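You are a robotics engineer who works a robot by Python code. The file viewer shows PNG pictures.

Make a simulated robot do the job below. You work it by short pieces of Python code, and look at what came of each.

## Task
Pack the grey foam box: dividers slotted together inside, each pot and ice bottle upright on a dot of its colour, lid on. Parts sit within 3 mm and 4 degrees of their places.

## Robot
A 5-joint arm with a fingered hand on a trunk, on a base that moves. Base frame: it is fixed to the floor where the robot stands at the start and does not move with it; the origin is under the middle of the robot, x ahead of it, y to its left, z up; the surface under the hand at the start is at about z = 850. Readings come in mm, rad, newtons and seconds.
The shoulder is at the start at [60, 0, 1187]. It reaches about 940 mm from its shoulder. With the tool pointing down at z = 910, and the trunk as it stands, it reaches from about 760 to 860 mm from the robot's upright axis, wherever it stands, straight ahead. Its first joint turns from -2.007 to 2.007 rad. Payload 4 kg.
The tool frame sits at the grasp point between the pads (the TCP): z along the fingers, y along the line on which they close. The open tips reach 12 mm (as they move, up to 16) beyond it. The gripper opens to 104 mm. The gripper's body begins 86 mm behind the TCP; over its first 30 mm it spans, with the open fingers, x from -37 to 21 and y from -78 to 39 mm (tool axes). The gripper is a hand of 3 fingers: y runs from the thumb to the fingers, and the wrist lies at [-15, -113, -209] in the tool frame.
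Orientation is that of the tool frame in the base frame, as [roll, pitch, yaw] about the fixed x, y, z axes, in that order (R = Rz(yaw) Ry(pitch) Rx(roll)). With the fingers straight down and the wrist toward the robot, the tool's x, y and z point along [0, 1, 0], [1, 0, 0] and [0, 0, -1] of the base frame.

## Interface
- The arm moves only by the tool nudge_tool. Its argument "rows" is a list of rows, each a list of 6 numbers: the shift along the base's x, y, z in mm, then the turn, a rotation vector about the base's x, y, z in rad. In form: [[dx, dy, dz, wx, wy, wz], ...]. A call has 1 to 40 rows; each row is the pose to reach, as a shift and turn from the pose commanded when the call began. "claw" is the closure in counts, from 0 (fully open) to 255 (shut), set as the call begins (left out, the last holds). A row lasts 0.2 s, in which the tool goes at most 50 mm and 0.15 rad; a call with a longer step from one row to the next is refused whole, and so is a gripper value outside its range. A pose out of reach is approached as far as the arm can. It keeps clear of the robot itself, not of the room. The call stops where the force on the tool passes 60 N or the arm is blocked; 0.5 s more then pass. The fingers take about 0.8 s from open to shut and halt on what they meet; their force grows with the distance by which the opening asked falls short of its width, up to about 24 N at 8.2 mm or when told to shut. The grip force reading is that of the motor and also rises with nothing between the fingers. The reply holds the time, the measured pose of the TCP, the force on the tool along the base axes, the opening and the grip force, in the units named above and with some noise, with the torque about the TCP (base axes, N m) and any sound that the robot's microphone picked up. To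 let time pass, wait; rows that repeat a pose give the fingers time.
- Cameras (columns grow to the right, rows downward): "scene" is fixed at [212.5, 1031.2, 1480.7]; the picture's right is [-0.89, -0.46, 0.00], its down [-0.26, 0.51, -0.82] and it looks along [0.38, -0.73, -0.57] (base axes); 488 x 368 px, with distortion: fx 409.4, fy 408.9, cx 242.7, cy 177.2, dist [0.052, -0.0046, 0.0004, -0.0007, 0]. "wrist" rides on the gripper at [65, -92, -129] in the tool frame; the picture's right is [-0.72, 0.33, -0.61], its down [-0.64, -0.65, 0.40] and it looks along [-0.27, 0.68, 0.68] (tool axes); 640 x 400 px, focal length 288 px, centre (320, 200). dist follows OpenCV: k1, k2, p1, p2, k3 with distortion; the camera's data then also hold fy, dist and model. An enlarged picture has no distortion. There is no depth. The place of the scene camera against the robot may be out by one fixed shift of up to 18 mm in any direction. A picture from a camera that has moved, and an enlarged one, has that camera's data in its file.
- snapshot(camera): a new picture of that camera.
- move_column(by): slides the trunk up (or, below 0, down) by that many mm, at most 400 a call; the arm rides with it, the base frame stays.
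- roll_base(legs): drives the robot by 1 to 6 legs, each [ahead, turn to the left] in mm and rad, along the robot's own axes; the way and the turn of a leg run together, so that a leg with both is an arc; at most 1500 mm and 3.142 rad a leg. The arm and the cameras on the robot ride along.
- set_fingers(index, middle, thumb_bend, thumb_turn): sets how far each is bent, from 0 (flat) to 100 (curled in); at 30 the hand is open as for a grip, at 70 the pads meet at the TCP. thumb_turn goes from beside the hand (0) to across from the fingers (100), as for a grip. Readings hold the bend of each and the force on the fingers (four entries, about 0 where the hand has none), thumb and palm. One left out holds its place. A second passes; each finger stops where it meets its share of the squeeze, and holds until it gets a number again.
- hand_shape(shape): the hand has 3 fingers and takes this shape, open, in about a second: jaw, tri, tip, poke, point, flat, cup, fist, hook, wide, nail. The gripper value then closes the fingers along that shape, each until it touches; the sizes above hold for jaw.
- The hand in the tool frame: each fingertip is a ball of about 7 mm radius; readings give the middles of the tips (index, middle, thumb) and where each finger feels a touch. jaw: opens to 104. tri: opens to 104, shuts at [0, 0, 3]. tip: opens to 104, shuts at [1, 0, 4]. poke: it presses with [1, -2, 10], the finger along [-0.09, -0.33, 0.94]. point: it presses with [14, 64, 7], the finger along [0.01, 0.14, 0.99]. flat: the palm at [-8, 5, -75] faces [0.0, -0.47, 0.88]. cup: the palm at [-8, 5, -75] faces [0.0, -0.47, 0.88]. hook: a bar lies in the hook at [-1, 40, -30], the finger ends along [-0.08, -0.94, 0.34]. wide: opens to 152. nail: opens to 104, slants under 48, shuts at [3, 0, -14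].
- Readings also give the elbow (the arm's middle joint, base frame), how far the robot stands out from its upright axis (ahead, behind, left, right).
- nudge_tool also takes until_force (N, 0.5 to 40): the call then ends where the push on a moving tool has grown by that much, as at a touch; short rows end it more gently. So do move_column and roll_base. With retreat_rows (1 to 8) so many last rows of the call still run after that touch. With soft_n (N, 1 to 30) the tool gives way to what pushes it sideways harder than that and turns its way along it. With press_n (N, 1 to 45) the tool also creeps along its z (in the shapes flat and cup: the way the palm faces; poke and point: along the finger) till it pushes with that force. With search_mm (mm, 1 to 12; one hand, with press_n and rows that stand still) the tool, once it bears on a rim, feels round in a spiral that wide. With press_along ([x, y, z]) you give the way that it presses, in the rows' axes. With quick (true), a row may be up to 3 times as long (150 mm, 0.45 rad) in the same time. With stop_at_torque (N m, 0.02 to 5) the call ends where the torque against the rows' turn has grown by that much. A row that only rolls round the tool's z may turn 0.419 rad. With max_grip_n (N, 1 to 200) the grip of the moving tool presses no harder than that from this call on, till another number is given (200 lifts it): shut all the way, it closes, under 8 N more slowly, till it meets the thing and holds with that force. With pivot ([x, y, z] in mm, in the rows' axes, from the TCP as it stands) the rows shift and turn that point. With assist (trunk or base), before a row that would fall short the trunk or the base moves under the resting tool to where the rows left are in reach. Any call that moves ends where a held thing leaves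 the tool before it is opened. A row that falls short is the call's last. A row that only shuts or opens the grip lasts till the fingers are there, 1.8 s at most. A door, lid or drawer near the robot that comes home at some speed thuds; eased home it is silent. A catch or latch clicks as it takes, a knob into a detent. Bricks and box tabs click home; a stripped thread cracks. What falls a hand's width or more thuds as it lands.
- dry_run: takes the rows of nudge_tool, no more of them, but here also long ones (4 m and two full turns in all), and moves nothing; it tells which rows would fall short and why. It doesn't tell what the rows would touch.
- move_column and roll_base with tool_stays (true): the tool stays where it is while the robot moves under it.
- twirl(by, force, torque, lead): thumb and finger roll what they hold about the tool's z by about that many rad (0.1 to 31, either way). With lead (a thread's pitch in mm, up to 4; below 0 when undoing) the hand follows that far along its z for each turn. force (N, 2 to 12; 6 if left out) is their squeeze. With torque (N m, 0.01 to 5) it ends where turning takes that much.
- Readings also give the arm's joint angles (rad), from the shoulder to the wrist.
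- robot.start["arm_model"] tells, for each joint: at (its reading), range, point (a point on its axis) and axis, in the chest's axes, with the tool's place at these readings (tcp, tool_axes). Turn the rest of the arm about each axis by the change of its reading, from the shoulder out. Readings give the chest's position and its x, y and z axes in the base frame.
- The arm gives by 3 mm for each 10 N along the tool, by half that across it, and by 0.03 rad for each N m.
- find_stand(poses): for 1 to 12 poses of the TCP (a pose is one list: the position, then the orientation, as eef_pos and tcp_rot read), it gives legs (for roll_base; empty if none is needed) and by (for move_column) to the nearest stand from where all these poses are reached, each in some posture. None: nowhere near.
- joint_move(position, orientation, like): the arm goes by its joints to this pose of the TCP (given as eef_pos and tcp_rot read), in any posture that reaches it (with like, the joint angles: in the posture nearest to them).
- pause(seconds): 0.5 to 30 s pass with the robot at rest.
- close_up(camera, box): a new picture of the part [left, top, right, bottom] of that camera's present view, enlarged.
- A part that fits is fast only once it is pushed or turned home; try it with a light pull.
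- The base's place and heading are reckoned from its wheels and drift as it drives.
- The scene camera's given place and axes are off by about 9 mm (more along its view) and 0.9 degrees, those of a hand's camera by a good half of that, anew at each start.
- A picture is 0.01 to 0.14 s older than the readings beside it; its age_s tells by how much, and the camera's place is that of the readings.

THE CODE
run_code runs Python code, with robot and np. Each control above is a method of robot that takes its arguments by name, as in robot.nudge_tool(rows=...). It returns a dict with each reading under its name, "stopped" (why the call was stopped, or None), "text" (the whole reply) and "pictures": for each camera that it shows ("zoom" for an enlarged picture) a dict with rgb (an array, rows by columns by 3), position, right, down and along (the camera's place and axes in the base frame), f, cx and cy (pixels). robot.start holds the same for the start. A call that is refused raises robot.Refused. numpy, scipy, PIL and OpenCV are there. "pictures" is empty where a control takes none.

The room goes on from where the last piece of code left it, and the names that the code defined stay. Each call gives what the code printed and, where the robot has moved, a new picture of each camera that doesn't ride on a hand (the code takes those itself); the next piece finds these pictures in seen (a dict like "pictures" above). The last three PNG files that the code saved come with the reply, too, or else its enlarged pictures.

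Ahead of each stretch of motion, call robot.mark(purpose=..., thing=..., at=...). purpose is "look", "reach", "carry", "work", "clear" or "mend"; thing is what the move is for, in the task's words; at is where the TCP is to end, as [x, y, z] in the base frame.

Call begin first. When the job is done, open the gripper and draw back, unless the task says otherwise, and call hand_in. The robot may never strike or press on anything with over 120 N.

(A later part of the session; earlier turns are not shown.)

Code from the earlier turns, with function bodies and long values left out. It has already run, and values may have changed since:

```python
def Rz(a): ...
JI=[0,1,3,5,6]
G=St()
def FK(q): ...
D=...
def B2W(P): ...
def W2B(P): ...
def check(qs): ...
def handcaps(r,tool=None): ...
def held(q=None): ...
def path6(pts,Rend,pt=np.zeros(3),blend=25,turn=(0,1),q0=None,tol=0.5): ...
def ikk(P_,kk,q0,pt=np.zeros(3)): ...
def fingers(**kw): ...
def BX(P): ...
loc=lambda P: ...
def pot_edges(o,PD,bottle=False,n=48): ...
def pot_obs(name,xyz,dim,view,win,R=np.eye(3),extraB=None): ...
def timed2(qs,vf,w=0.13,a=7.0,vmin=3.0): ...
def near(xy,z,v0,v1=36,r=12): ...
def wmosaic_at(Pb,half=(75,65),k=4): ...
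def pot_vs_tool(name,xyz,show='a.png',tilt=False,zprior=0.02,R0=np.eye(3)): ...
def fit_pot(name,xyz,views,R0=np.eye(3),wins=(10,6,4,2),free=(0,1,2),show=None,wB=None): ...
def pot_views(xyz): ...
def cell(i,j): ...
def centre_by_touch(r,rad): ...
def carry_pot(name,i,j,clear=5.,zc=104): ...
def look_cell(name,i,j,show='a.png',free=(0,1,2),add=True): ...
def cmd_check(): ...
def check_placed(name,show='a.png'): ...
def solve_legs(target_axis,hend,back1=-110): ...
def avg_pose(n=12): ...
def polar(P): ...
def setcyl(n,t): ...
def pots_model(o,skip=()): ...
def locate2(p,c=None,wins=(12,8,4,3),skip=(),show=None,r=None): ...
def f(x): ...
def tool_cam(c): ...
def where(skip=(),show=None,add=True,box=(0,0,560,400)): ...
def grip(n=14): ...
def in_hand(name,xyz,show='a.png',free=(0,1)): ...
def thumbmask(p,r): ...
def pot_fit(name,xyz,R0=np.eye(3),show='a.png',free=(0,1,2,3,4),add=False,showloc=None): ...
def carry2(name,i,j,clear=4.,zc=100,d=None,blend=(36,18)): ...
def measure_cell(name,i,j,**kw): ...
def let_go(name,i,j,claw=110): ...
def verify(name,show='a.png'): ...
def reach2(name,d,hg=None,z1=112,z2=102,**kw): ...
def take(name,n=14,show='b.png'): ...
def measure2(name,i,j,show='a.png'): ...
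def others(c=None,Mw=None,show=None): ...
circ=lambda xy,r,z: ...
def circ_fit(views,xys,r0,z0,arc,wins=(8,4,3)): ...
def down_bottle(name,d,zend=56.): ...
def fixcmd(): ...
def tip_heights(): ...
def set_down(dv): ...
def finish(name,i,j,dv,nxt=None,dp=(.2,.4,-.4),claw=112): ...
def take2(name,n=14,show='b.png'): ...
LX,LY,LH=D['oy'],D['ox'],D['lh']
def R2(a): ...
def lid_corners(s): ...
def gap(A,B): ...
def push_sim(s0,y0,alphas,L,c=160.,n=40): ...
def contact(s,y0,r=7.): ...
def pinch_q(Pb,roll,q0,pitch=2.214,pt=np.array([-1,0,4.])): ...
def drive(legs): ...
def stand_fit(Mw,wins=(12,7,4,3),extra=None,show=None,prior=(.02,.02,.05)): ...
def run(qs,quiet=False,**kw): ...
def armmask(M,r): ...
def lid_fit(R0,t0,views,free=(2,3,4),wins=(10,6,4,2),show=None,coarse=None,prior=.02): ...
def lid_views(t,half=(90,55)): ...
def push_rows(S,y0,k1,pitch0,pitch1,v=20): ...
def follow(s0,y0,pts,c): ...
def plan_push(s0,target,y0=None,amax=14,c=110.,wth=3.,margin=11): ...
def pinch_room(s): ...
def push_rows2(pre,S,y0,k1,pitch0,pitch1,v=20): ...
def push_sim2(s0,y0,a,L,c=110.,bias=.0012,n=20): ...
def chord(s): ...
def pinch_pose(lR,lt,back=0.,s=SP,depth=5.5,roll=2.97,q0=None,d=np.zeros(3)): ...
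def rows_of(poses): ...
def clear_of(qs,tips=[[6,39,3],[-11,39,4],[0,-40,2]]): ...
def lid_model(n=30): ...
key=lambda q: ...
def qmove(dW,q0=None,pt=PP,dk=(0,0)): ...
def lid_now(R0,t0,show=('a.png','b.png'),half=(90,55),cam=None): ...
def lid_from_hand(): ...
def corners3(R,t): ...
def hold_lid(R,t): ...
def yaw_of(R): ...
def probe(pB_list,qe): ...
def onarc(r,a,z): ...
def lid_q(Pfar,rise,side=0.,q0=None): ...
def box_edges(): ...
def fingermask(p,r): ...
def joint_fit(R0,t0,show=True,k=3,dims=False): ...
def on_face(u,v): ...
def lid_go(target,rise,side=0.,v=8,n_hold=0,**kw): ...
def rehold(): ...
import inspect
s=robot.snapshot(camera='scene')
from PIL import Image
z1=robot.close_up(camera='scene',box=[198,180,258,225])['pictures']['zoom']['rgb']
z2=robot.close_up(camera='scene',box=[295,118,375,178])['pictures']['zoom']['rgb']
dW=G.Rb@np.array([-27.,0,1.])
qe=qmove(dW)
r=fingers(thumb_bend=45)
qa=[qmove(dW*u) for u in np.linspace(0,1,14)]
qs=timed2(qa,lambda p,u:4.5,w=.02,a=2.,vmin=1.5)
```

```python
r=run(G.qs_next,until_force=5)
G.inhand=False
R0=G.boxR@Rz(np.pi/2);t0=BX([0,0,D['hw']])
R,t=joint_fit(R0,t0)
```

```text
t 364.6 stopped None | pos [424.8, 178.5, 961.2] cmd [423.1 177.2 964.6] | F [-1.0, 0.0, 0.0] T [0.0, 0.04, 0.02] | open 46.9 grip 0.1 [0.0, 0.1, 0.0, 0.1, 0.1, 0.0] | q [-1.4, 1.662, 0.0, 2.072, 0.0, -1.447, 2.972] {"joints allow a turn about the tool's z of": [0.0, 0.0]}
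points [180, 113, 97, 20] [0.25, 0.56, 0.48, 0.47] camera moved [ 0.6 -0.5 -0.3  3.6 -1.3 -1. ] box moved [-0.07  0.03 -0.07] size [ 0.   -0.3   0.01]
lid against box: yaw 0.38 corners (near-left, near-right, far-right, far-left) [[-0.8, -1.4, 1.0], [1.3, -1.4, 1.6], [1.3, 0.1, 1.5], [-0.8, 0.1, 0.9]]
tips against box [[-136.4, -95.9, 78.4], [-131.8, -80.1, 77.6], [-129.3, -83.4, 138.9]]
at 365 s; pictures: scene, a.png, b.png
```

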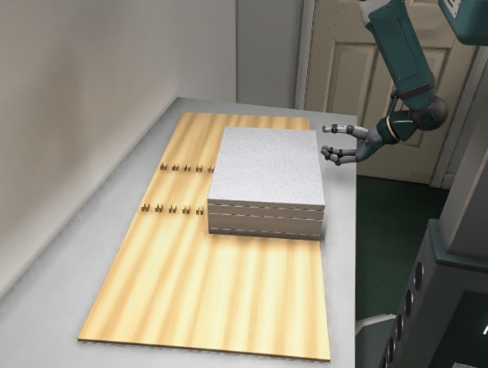

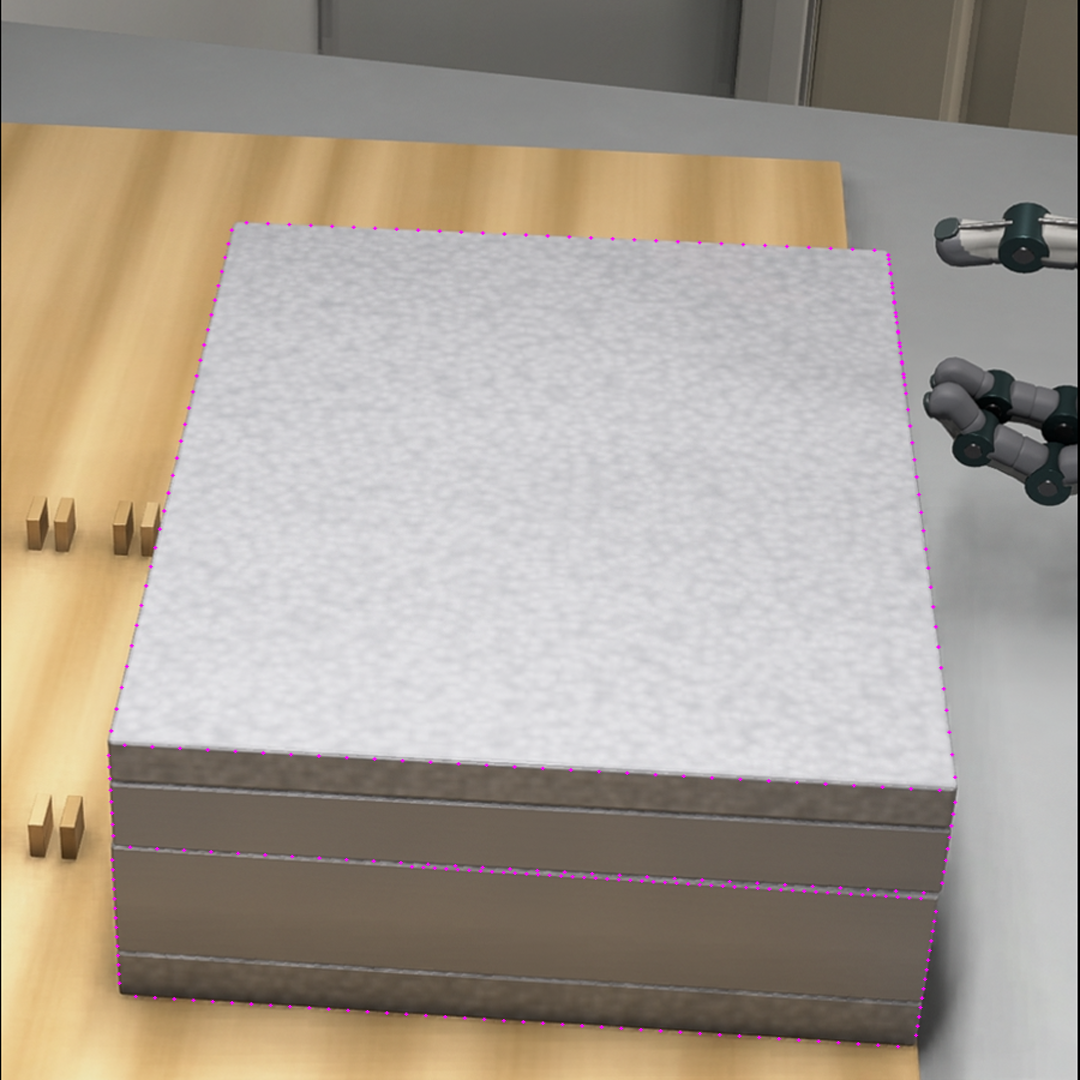

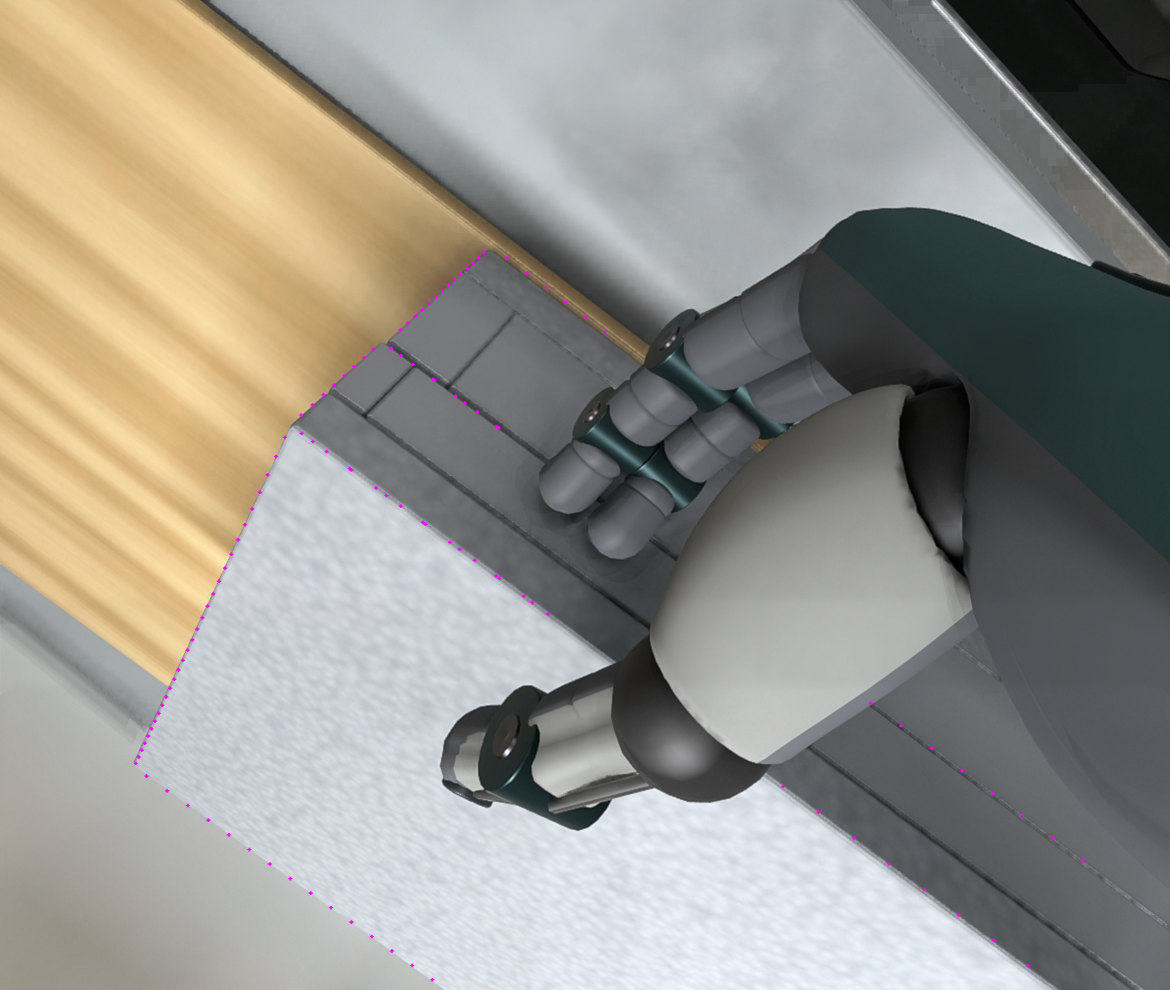

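```python
z1=robot.close_up(camera='scene',box=[200,192,250,230])['pictures']['zoom']['rgb']
z2=robot.close_up(camera='scene',box=[282,198,332,236])['pictures']['zoom']['rgb']
Image.fromarray(np.hstack([np.array(Image.fromarray(z).resize((900,684),Image.LANCZOS)) for z in (z1,z2)])).save('a.png')
z3=robot.close_up(camera='wrist',box=[215,140,343,220])['pictures']['zoom']['rgb']
Image.fromarray(z3).resize((1280,800),Image.LANCZOS).save('b.png')
print(G.r['text'][-400:])
```

```text
.9]]
joint angles: [-1.4, 1.662, 0.0, 2.072, 0.0, -1.447, 2.972]
elbow: [388.6, 182.4, 1403.0]
joints allow a turn about the tool's z of: [0.0, 0.0]
trunk travel left (down, up): [-984.0, 6.0]
robot x, y, heading: [36.0, 204.4, -1.29]
stands out: [286.0, 286.0, 406.0, 326.0]
chest position: [38.7, 203.9, 1470.6]
chest axes: [[0.2773, -0.9608, 0.0], [0.9608, 0.2773, -0.0002], [0.0002, 0.0001, 1.0]]
at 365 s; pictures: a.png, b.png
```

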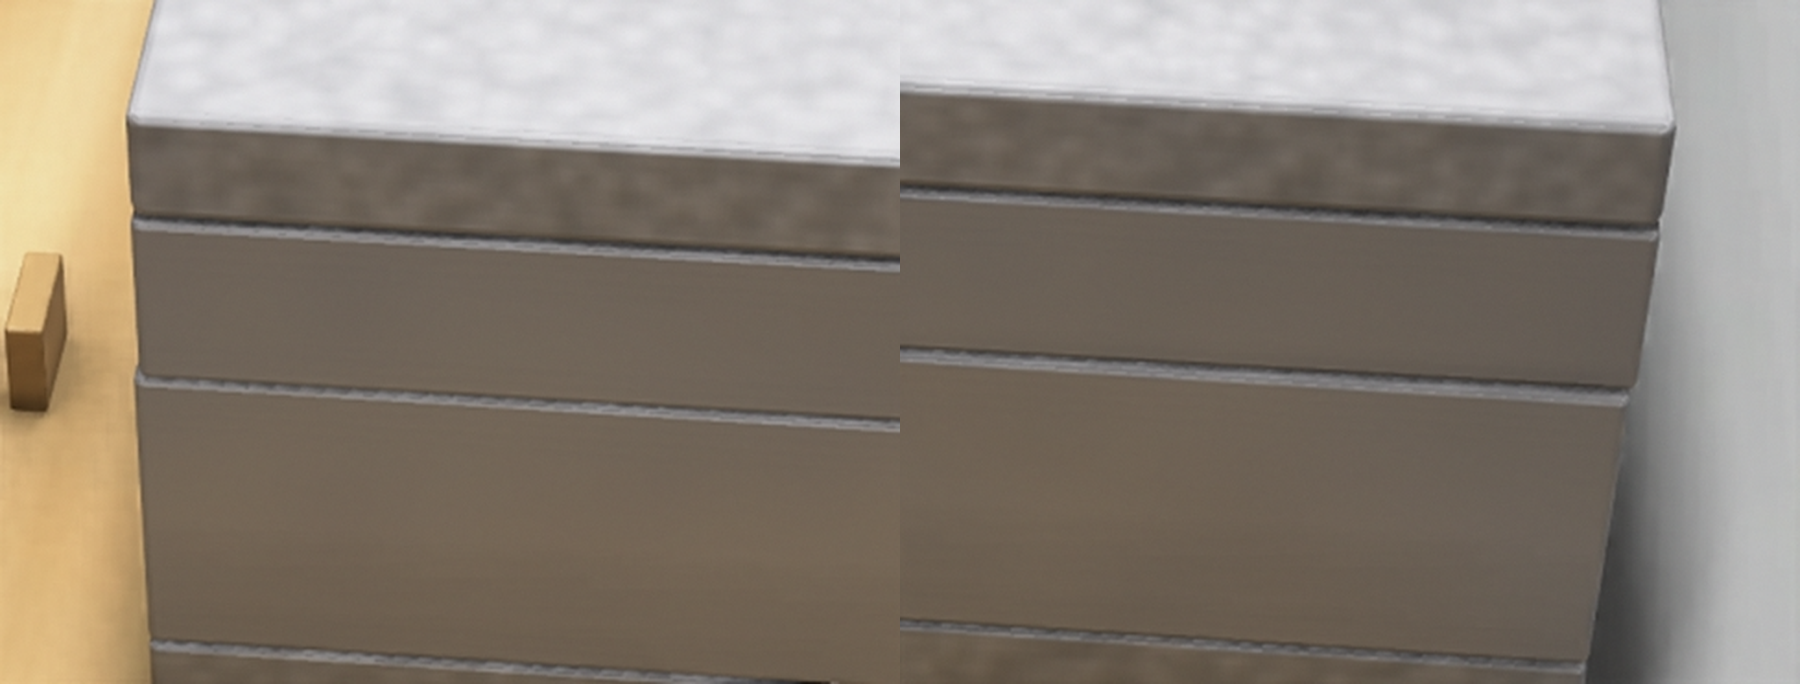

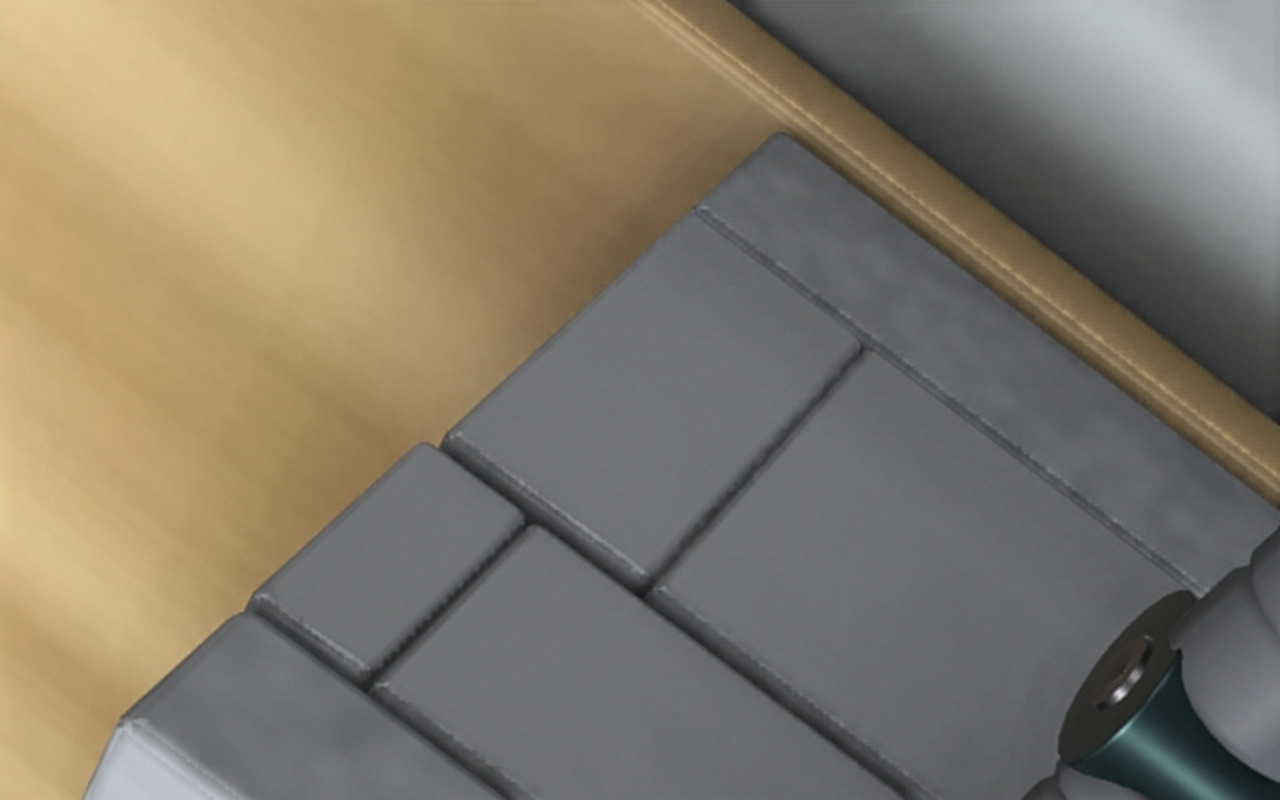

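```python
tips=np.array(G.r['fingertips']);mod=np.array([W2B(G.p+G.R@x) for x in tips]);act=np.array([BX(x) for x in G.tipsb])
bias=(act-mod).mean(0);print('actual minus model',bias.round(1))
PT=np.array([-2.5,7,4.])
zt=G.Rb.T@G.R[:,2];print('tool z',zt,np.degrees(np.arcsin(-zt[2])),key(G.q))
top=D['hw']+LH
Pc=BX([0,0,top+7+10])-bias
k=key(G.q)+[np.radians(62),0];qe,e=ikk(B2W(Pc),k,G.q,PT);print(qe.round(2),e,(G.Rb.T@FK(qe)[1][:,2]).round(2))
P0=W2B(G.p+G.R@PT);print(P0,Pc)
qa=path6([B2W(P0+[-1,0,42]),B2W([Pc[0]-8,Pc[1]-5,P0[2]+48]),B2W(Pc)],qe,pt=PT,blend=25,turn=(0.05,.92))
qs=timed2(qa,lambda p,u:28,w=.13,a=7,vmin=4);print(check(qs))
shut=[[6,7,4],[-11,7,4],[0,-8,3]]
for q in qs:
    p,R=FK(q);dl=[]
    for X,rad in handcaps({'fingertips':shut},(p,R)):
        Y=G.lR.T@(X+bias-G.lt);dl.append(np.linalg.norm(np.maximum(np.abs(Y-[0,0,LH/2])-[LX,LY,LH/2],0))-rad)
    print((W2B(p+R@PT)+bias).round(0),round(min(dl),1),q[JI].round(2))
G.qs_next=qs;G.bias_l=bias
```

```text
actual minus model [ 4.1 -0.3 -4.8]
tool z [ 0.97 -0.22 -0.08] 4.650240720927592 [2.29 2.97]
[-1.66  1.29  0.    1.46  0.    0.63  2.97] 2.385839677232644e-12 [ 0.4   0.08 -0.91]
[-140.3   -87.92   95.69] [ -7.82  -0.47 118.21]
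14 rows: every row is in reach
True
[-136.  -88.   98.] 2.2 [-1.4   1.65  2.09 -1.45  2.97]
[-137.  -88.  111.] 7.0 [-1.4   1.61  2.13 -1.44  2.97]
[-131.  -84.  128.] 19.0 [-1.41  1.5   2.21 -1.34  2.97]
[-116.  -74.  134.] 20.6 [-1.45  1.38  2.23 -1.12  2.97]
[-103.  -66.  135.] 20.9 [-1.48  1.28  2.22 -0.89  2.97]
[-91. -58. 135.] 23.7 [-1.51  1.21  2.18 -0.66  2.97]
[-80. -51. 136.] 26.4 [-1.53  1.15  2.12 -0.42  2.97]
[-69. -43. 136.] 27.1 [-1.55  1.12  2.04 -0.19  2.97]
[-57. -36. 137.] 27.9 [-1.57  1.11  1.93  0.05  2.97]
[-44. -27. 137.] 28.5 [-1.6   1.13  1.8   0.28  2.97]
[-27. -16. 138.] 28.7 [-1.63  1.18  1.65  0.5   2.97]
[-12.  -6. 130.] 21.4 [-1.65  1.23  1.53  0.61  2.97]
[ -6.  -2. 120.] 10.9 [-1.66  1.27  1.48  0.63  2.97]
[ -4.  -1. 113.] 4.4 [-1.66  1.29  1.46  0.63  2.97]
at 365 s; pictures: scene
```

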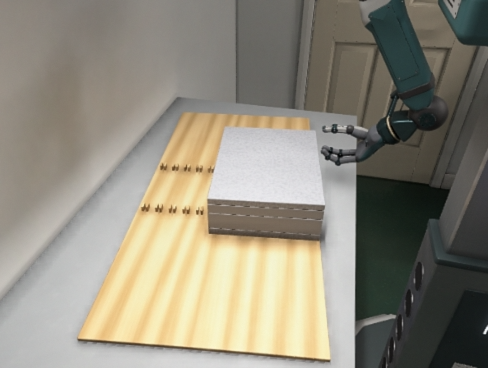

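```python
robot.mark(purpose='reach',thing='lid',at=FK(G.qs_next[-1])[0].round(0).tolist())
r=run(G.qs_next,claw=255)
assert not r['stopped']
ds=np.cumsum([3,3,2.5,2,2,1.5,1.5,1.5,1.5,1.5,1.5,1.5,1.5,1.5])
qs=[qmove(np.array([0,0,-d]),pt=PT) for d in ds]
robot.mark(purpose='work',thing='lid',at=(G.p+[0,0,-13]).round(0).tolist())
r=run(qs,until_force=10)
print(r['text'][:800]);print(r['text'][-300:])
R,t=joint_fit(G.lR,G.lt)
```

```text
t 367.9 stopped None | pos [517.4, 316.5, 981.9] cmd [515.9 315.4 986.1] | F [-0.4, 0.3, 0.5] T [0.02, -0.04, 0.02] | open 0.0 grip 18.1 [0.1, 0.0, 0.1, 0.0, 0.0, 0.0] | q [-1.662, 1.281, 0.0, 1.463, 0.0, 0.627, 2.978] {"joints allow a turn about the tool's z of": [0.0, 0.0]}
TEXT time: 370.2 | eef_pos: [516.7, 316.8, 971.0] | tcp_rot: [-2.719, 0.038, -1.038] | force: [-0.2, 0.3, 2.9] | torque: [0.02, -0.04, 0.01] | opening: 0.0 | gripper_force: 17.8 | shape: jaw | bend: [71.0, 72.0, 71.0, 100.0] | finger forces: [0.0, 0.0, 0.1, 0.0, 0.0, 0.0] | fingertips: [[6.9, 0.9, 2.9], [-10.0, 0.9, 3.2], [
t 370.2 stopped stopped in row 9: the force on the tool changed by as much as was asked; the commanded pose now lies on the row's line, as far along as the tool got | pos [516.7, 316.8, 971.0] cmd [516.  316.3 972.5] | F [-0.2, 0.3, 2.9] T [0.02, -0.04, 0.01] | open 0.0 grip 17.8 [0.0, 0.0, 0.1, 0.0, 0.0, 0.0] | q [-1.66, 1.312, 0.0, 1.436, 0.0, 0.62, 2.978] {"joints allow a turn about the tool's z of": [0.0, 0.0], 'stopped in row 9': "the force on the tool changed by as much as was asked; the commanded pose now lies on the row's line, as far along as the tool got"}
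time: 370.2
eef_pos: [516.7, 316.8, 971.0]
tcp_rot: [-2.719, 0.038, -1.038]
force: [-0.2, 0.3, 2.9]
torque: [0.02, -0.04, 0.01]
opening: 0.0
gripper_force: 17.8
shape: jaw
bend: [71.0, 72.0, 71.0, 100.0]
finger forces: [0.0, 0.0, 0.1, 0.0, 0.0, 0.0]
fingertips: [[6.9, 0.9, 2.9], [-10.0, 0.9, 3.2], [-0.9, -3.1, 2.8]]
joint angles: [-1.66, 1.312, 0.0, 1.436, 0.0, 0.62, 2.978]
elbow: [368.2, 270.2, 1522.8]
joints allow a turn about the tool's z of: [0.0, 0.0]
trunk travel left (down, up): [-984.0, 6.0]
robot x, y, heading: [36.0, 204.4, -1.29]
stands out: [286.0, 286.0, 560.0, 326.0]
chest position: [38.3, 203.6, 1470.5]
chest axes: [[0.2774, -0.9608, -0.0001], [0.9608, 0.2774, 0.0002], [-0.0001, -0.0001, 1.0]]
stopped in row 9: the force on the tool changed by as much as was asked; the comma
 286.0, 560.0, 326.0]
chest position: [38.3, 203.6, 1470.5]
chest axes: [[0.2774, -0.9608, -0.0001], [0.9608, 0.2774, 0.0002], [-0.0001, -0.0001, 1.0]]
stopped in row 9: the force on the tool changed by as much as was asked; the commanded pose now lies on the row's line, as far along as the tool got
numpy/_core/fromnumeric.py:3860: RuntimeWarning: Mean of empty slice.
  return _methods._mean(a, axis=axis, dtype=dtype,
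numpy/_core/_methods.py:144: RuntimeWarning: invalid value encountered in scalar divide
  ret = ret.dtype.type(ret / rcount)
points [167, 113, 17, 0] [0.3, 0.53, 0.16] camera moved [-0.8 -0.2  0.3 -0.2 -1.  -1.2] box moved [-0.22 -0.04 -0.04] size [ 0.   -0.01  0.01]
lid against box: yaw 0.44 corners (near-left, near-right, far-right, far-left) [[-0.7, -2.9, -0.2], [1.6, -2.8, 0.8], [1.6, -1.0, 0.7], [-0.8, -1.0, -0.2]]
tips against box [[1.9, -10.0, 106.0], [0.4, 6.7, 106.2], [4.7, -2.0, 107.9]]
at 370 s; pictures: scene, a.png, b.png
```

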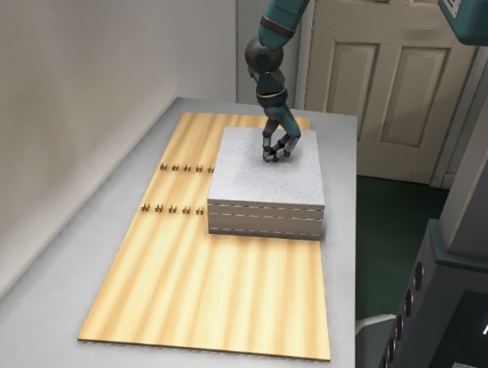

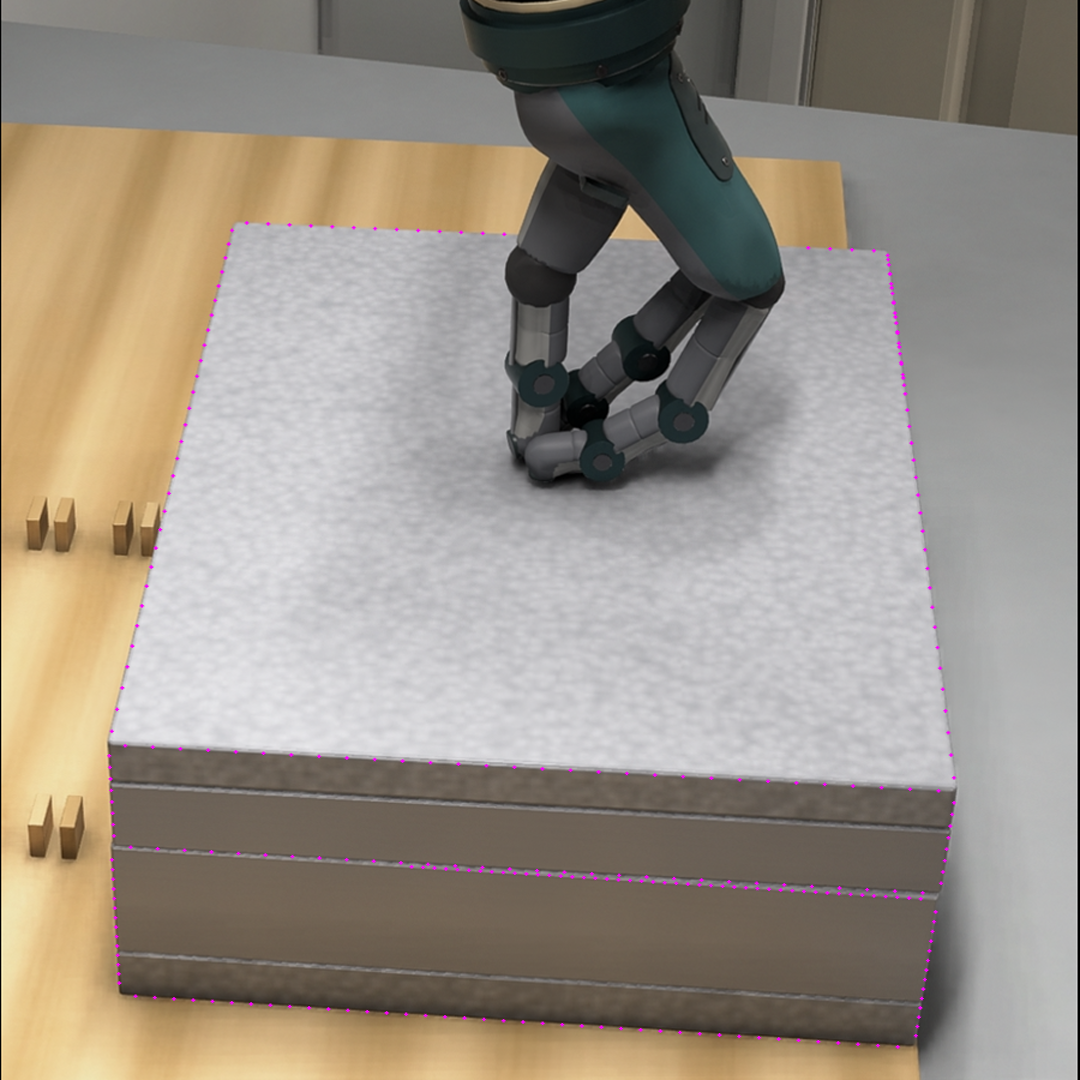

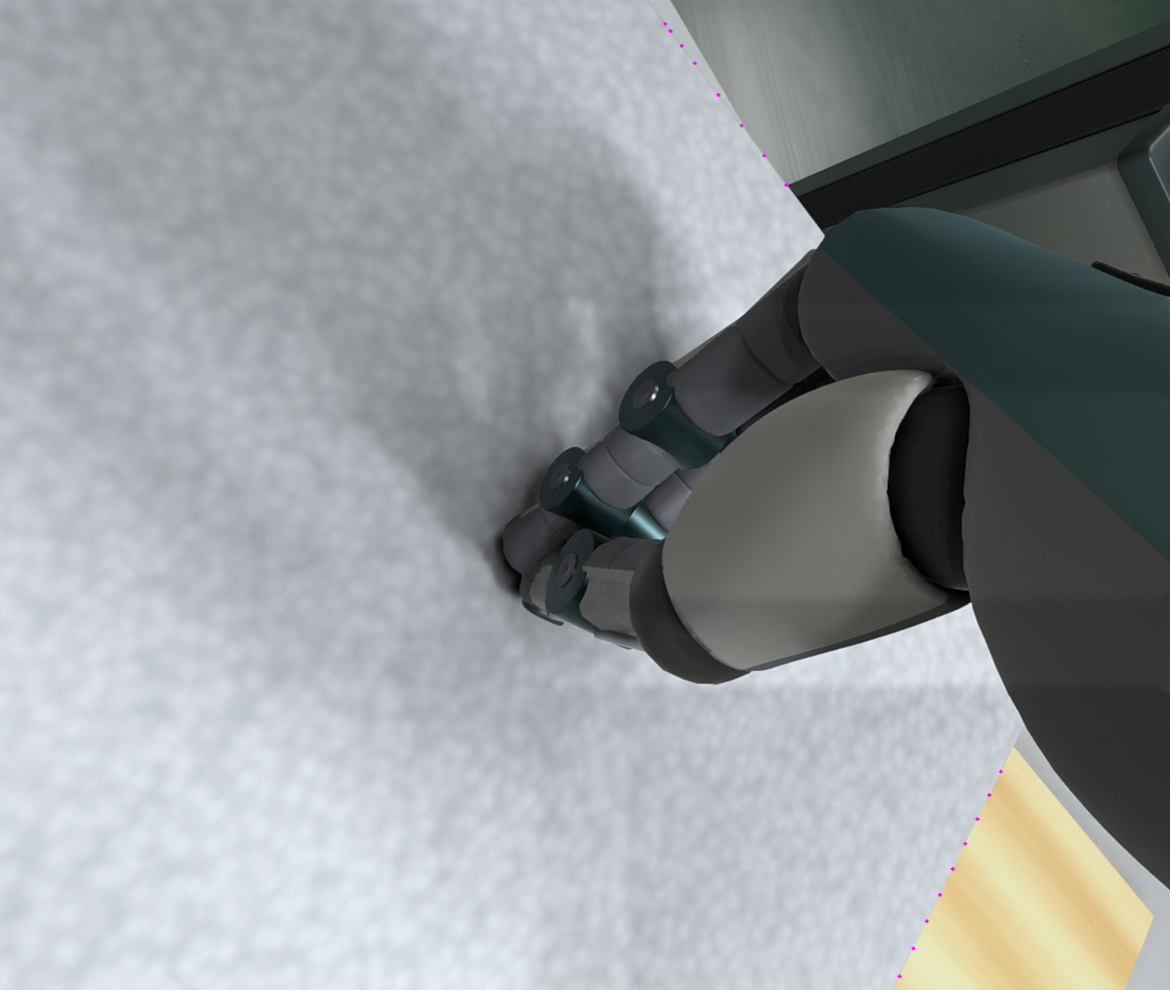

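```python
P0=W2B(G.p+G.R@PT)
Pe=np.array([-130.,-25,245])
qe,e=ikk(B2W(Pe),key(G.q)+[-.15,0],G.q,PT);print(qe.round(2),e)
qa=path6([B2W(P0+[0,0,60]),B2W(Pe)],qe,pt=PT,blend=30,turn=(.25,1))
qs=timed2(qa,lambda p,u:32,w=.1,a=9,vmin=5)
print([(W2B(FK(q)[0])).round(0).tolist() for q in qs])
assert check(qs)
n=next(i for i,q in enumerate(qs) if W2B(FK(q)[0])[2]-W2B(G.p)[2]>25)+1
robot.mark(purpose='clear',thing='lid',at=FK(qs[-1])[0].round(0).tolist())
r=run(qs[:n]);assert not r['stopped']
r=run(qs[n:],claw=0)
w=robot.snapshot(camera='wrist')['pictures']['wrist']['rgb'];Image.fromarray(w).resize((1280,800),Image.LANCZOS).save('b.png')
z1=robot.close_up(camera='scene',box=[200,192,250,230])['pictures']['zoom']['rgb']
z2=robot.close_up(camera='scene',box=[282,198,332,236])['pictures']['zoom']['rgb']
Image.fromarray(np.hstack([np.array(Image.fromarray(z).resize((900,684),Image.LANCZOS)) for z in (z1,z2)])).save('a.png')
```

```text
[-1.57  0.76  0.    2.23  0.    0.22  2.98] 2.92581663798269e-13
[[-2.0, -2.0, 121.0], [-2.0, -2.0, 139.0], [-7.0, -3.0, 165.0], [-28.0, -7.0, 188.0], [-55.0, -13.0, 205.0], [-81.0, -18.0, 222.0], [-103.0, -23.0, 237.0], [-118.0, -26.0, 247.0], [-126.0, -28.0, 252.0]]
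9 rows: every row is in reach
t 370.9 stopped None | pos [516.5, 316.4, 999.6] cmd [ 516.   316.3 1000.5] | F [-0.6, 0.5, 0.1] T [0.01, -0.02, 0.03] | open 0.0 grip 18.4 [0.0, 0.0, 0.0, 0.0, 0.1, 0.0] | q [-1.662, 1.236, 0.0, 1.494, 0.0, 0.639, 2.978] {"joints allow a turn about the tool's z of": [0.0, 0.0]}
t 372.7 stopped None | pos [415.3, 240.7, 1114.0] cmd [ 413.5  240.6 1114.6] | F [-0.6, 0.2, -0.4] T [0.01, -0.04, 0.04] | open 97.7 grip 0.1 [0.0, 0.0, 0.1, 0.0, 0.0, 0.1] | q [-1.569, 0.747, 0.0, 2.231, 0.0, 0.241, 2.971] {"joints allow a turn about the tool's z of": [0.0, 0.0]}
at 374 s; pictures: scene, b.png, a.png
```

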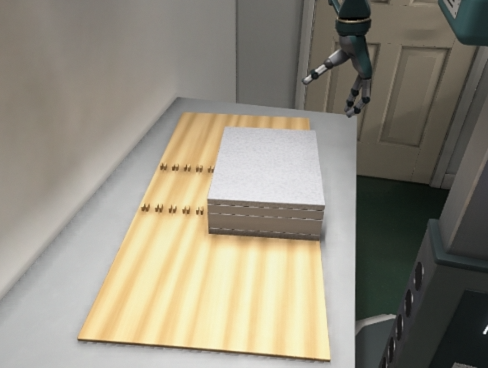

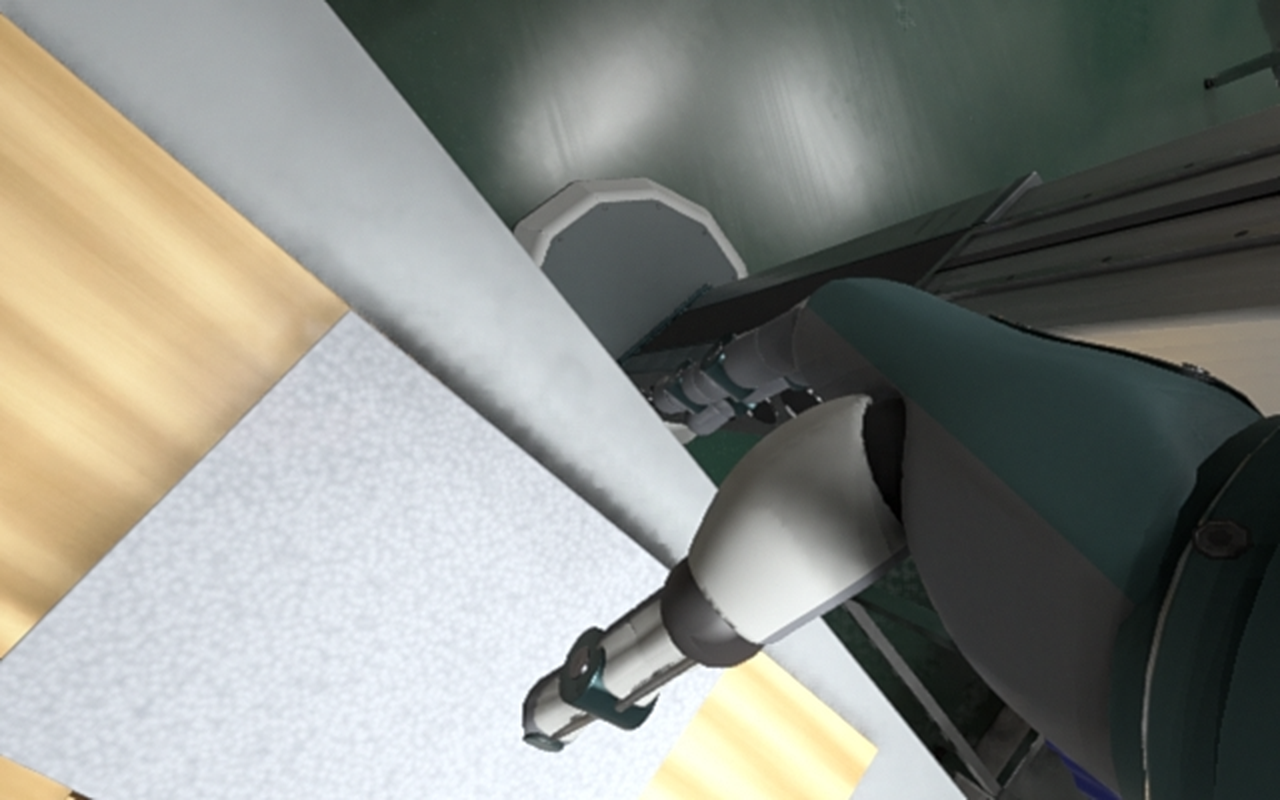

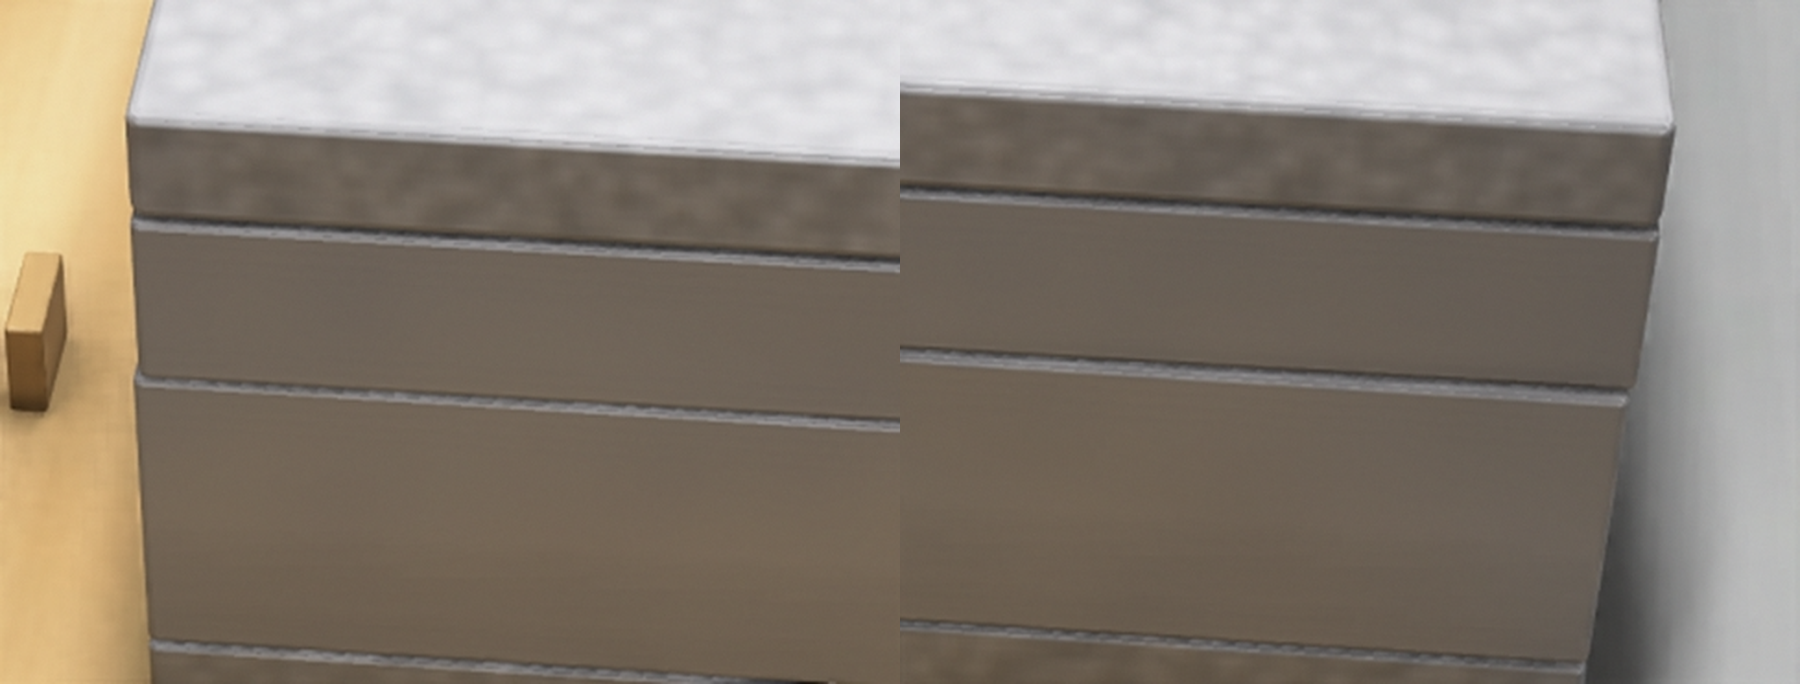

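Request:
hand_in()

```text
Handed in.
```

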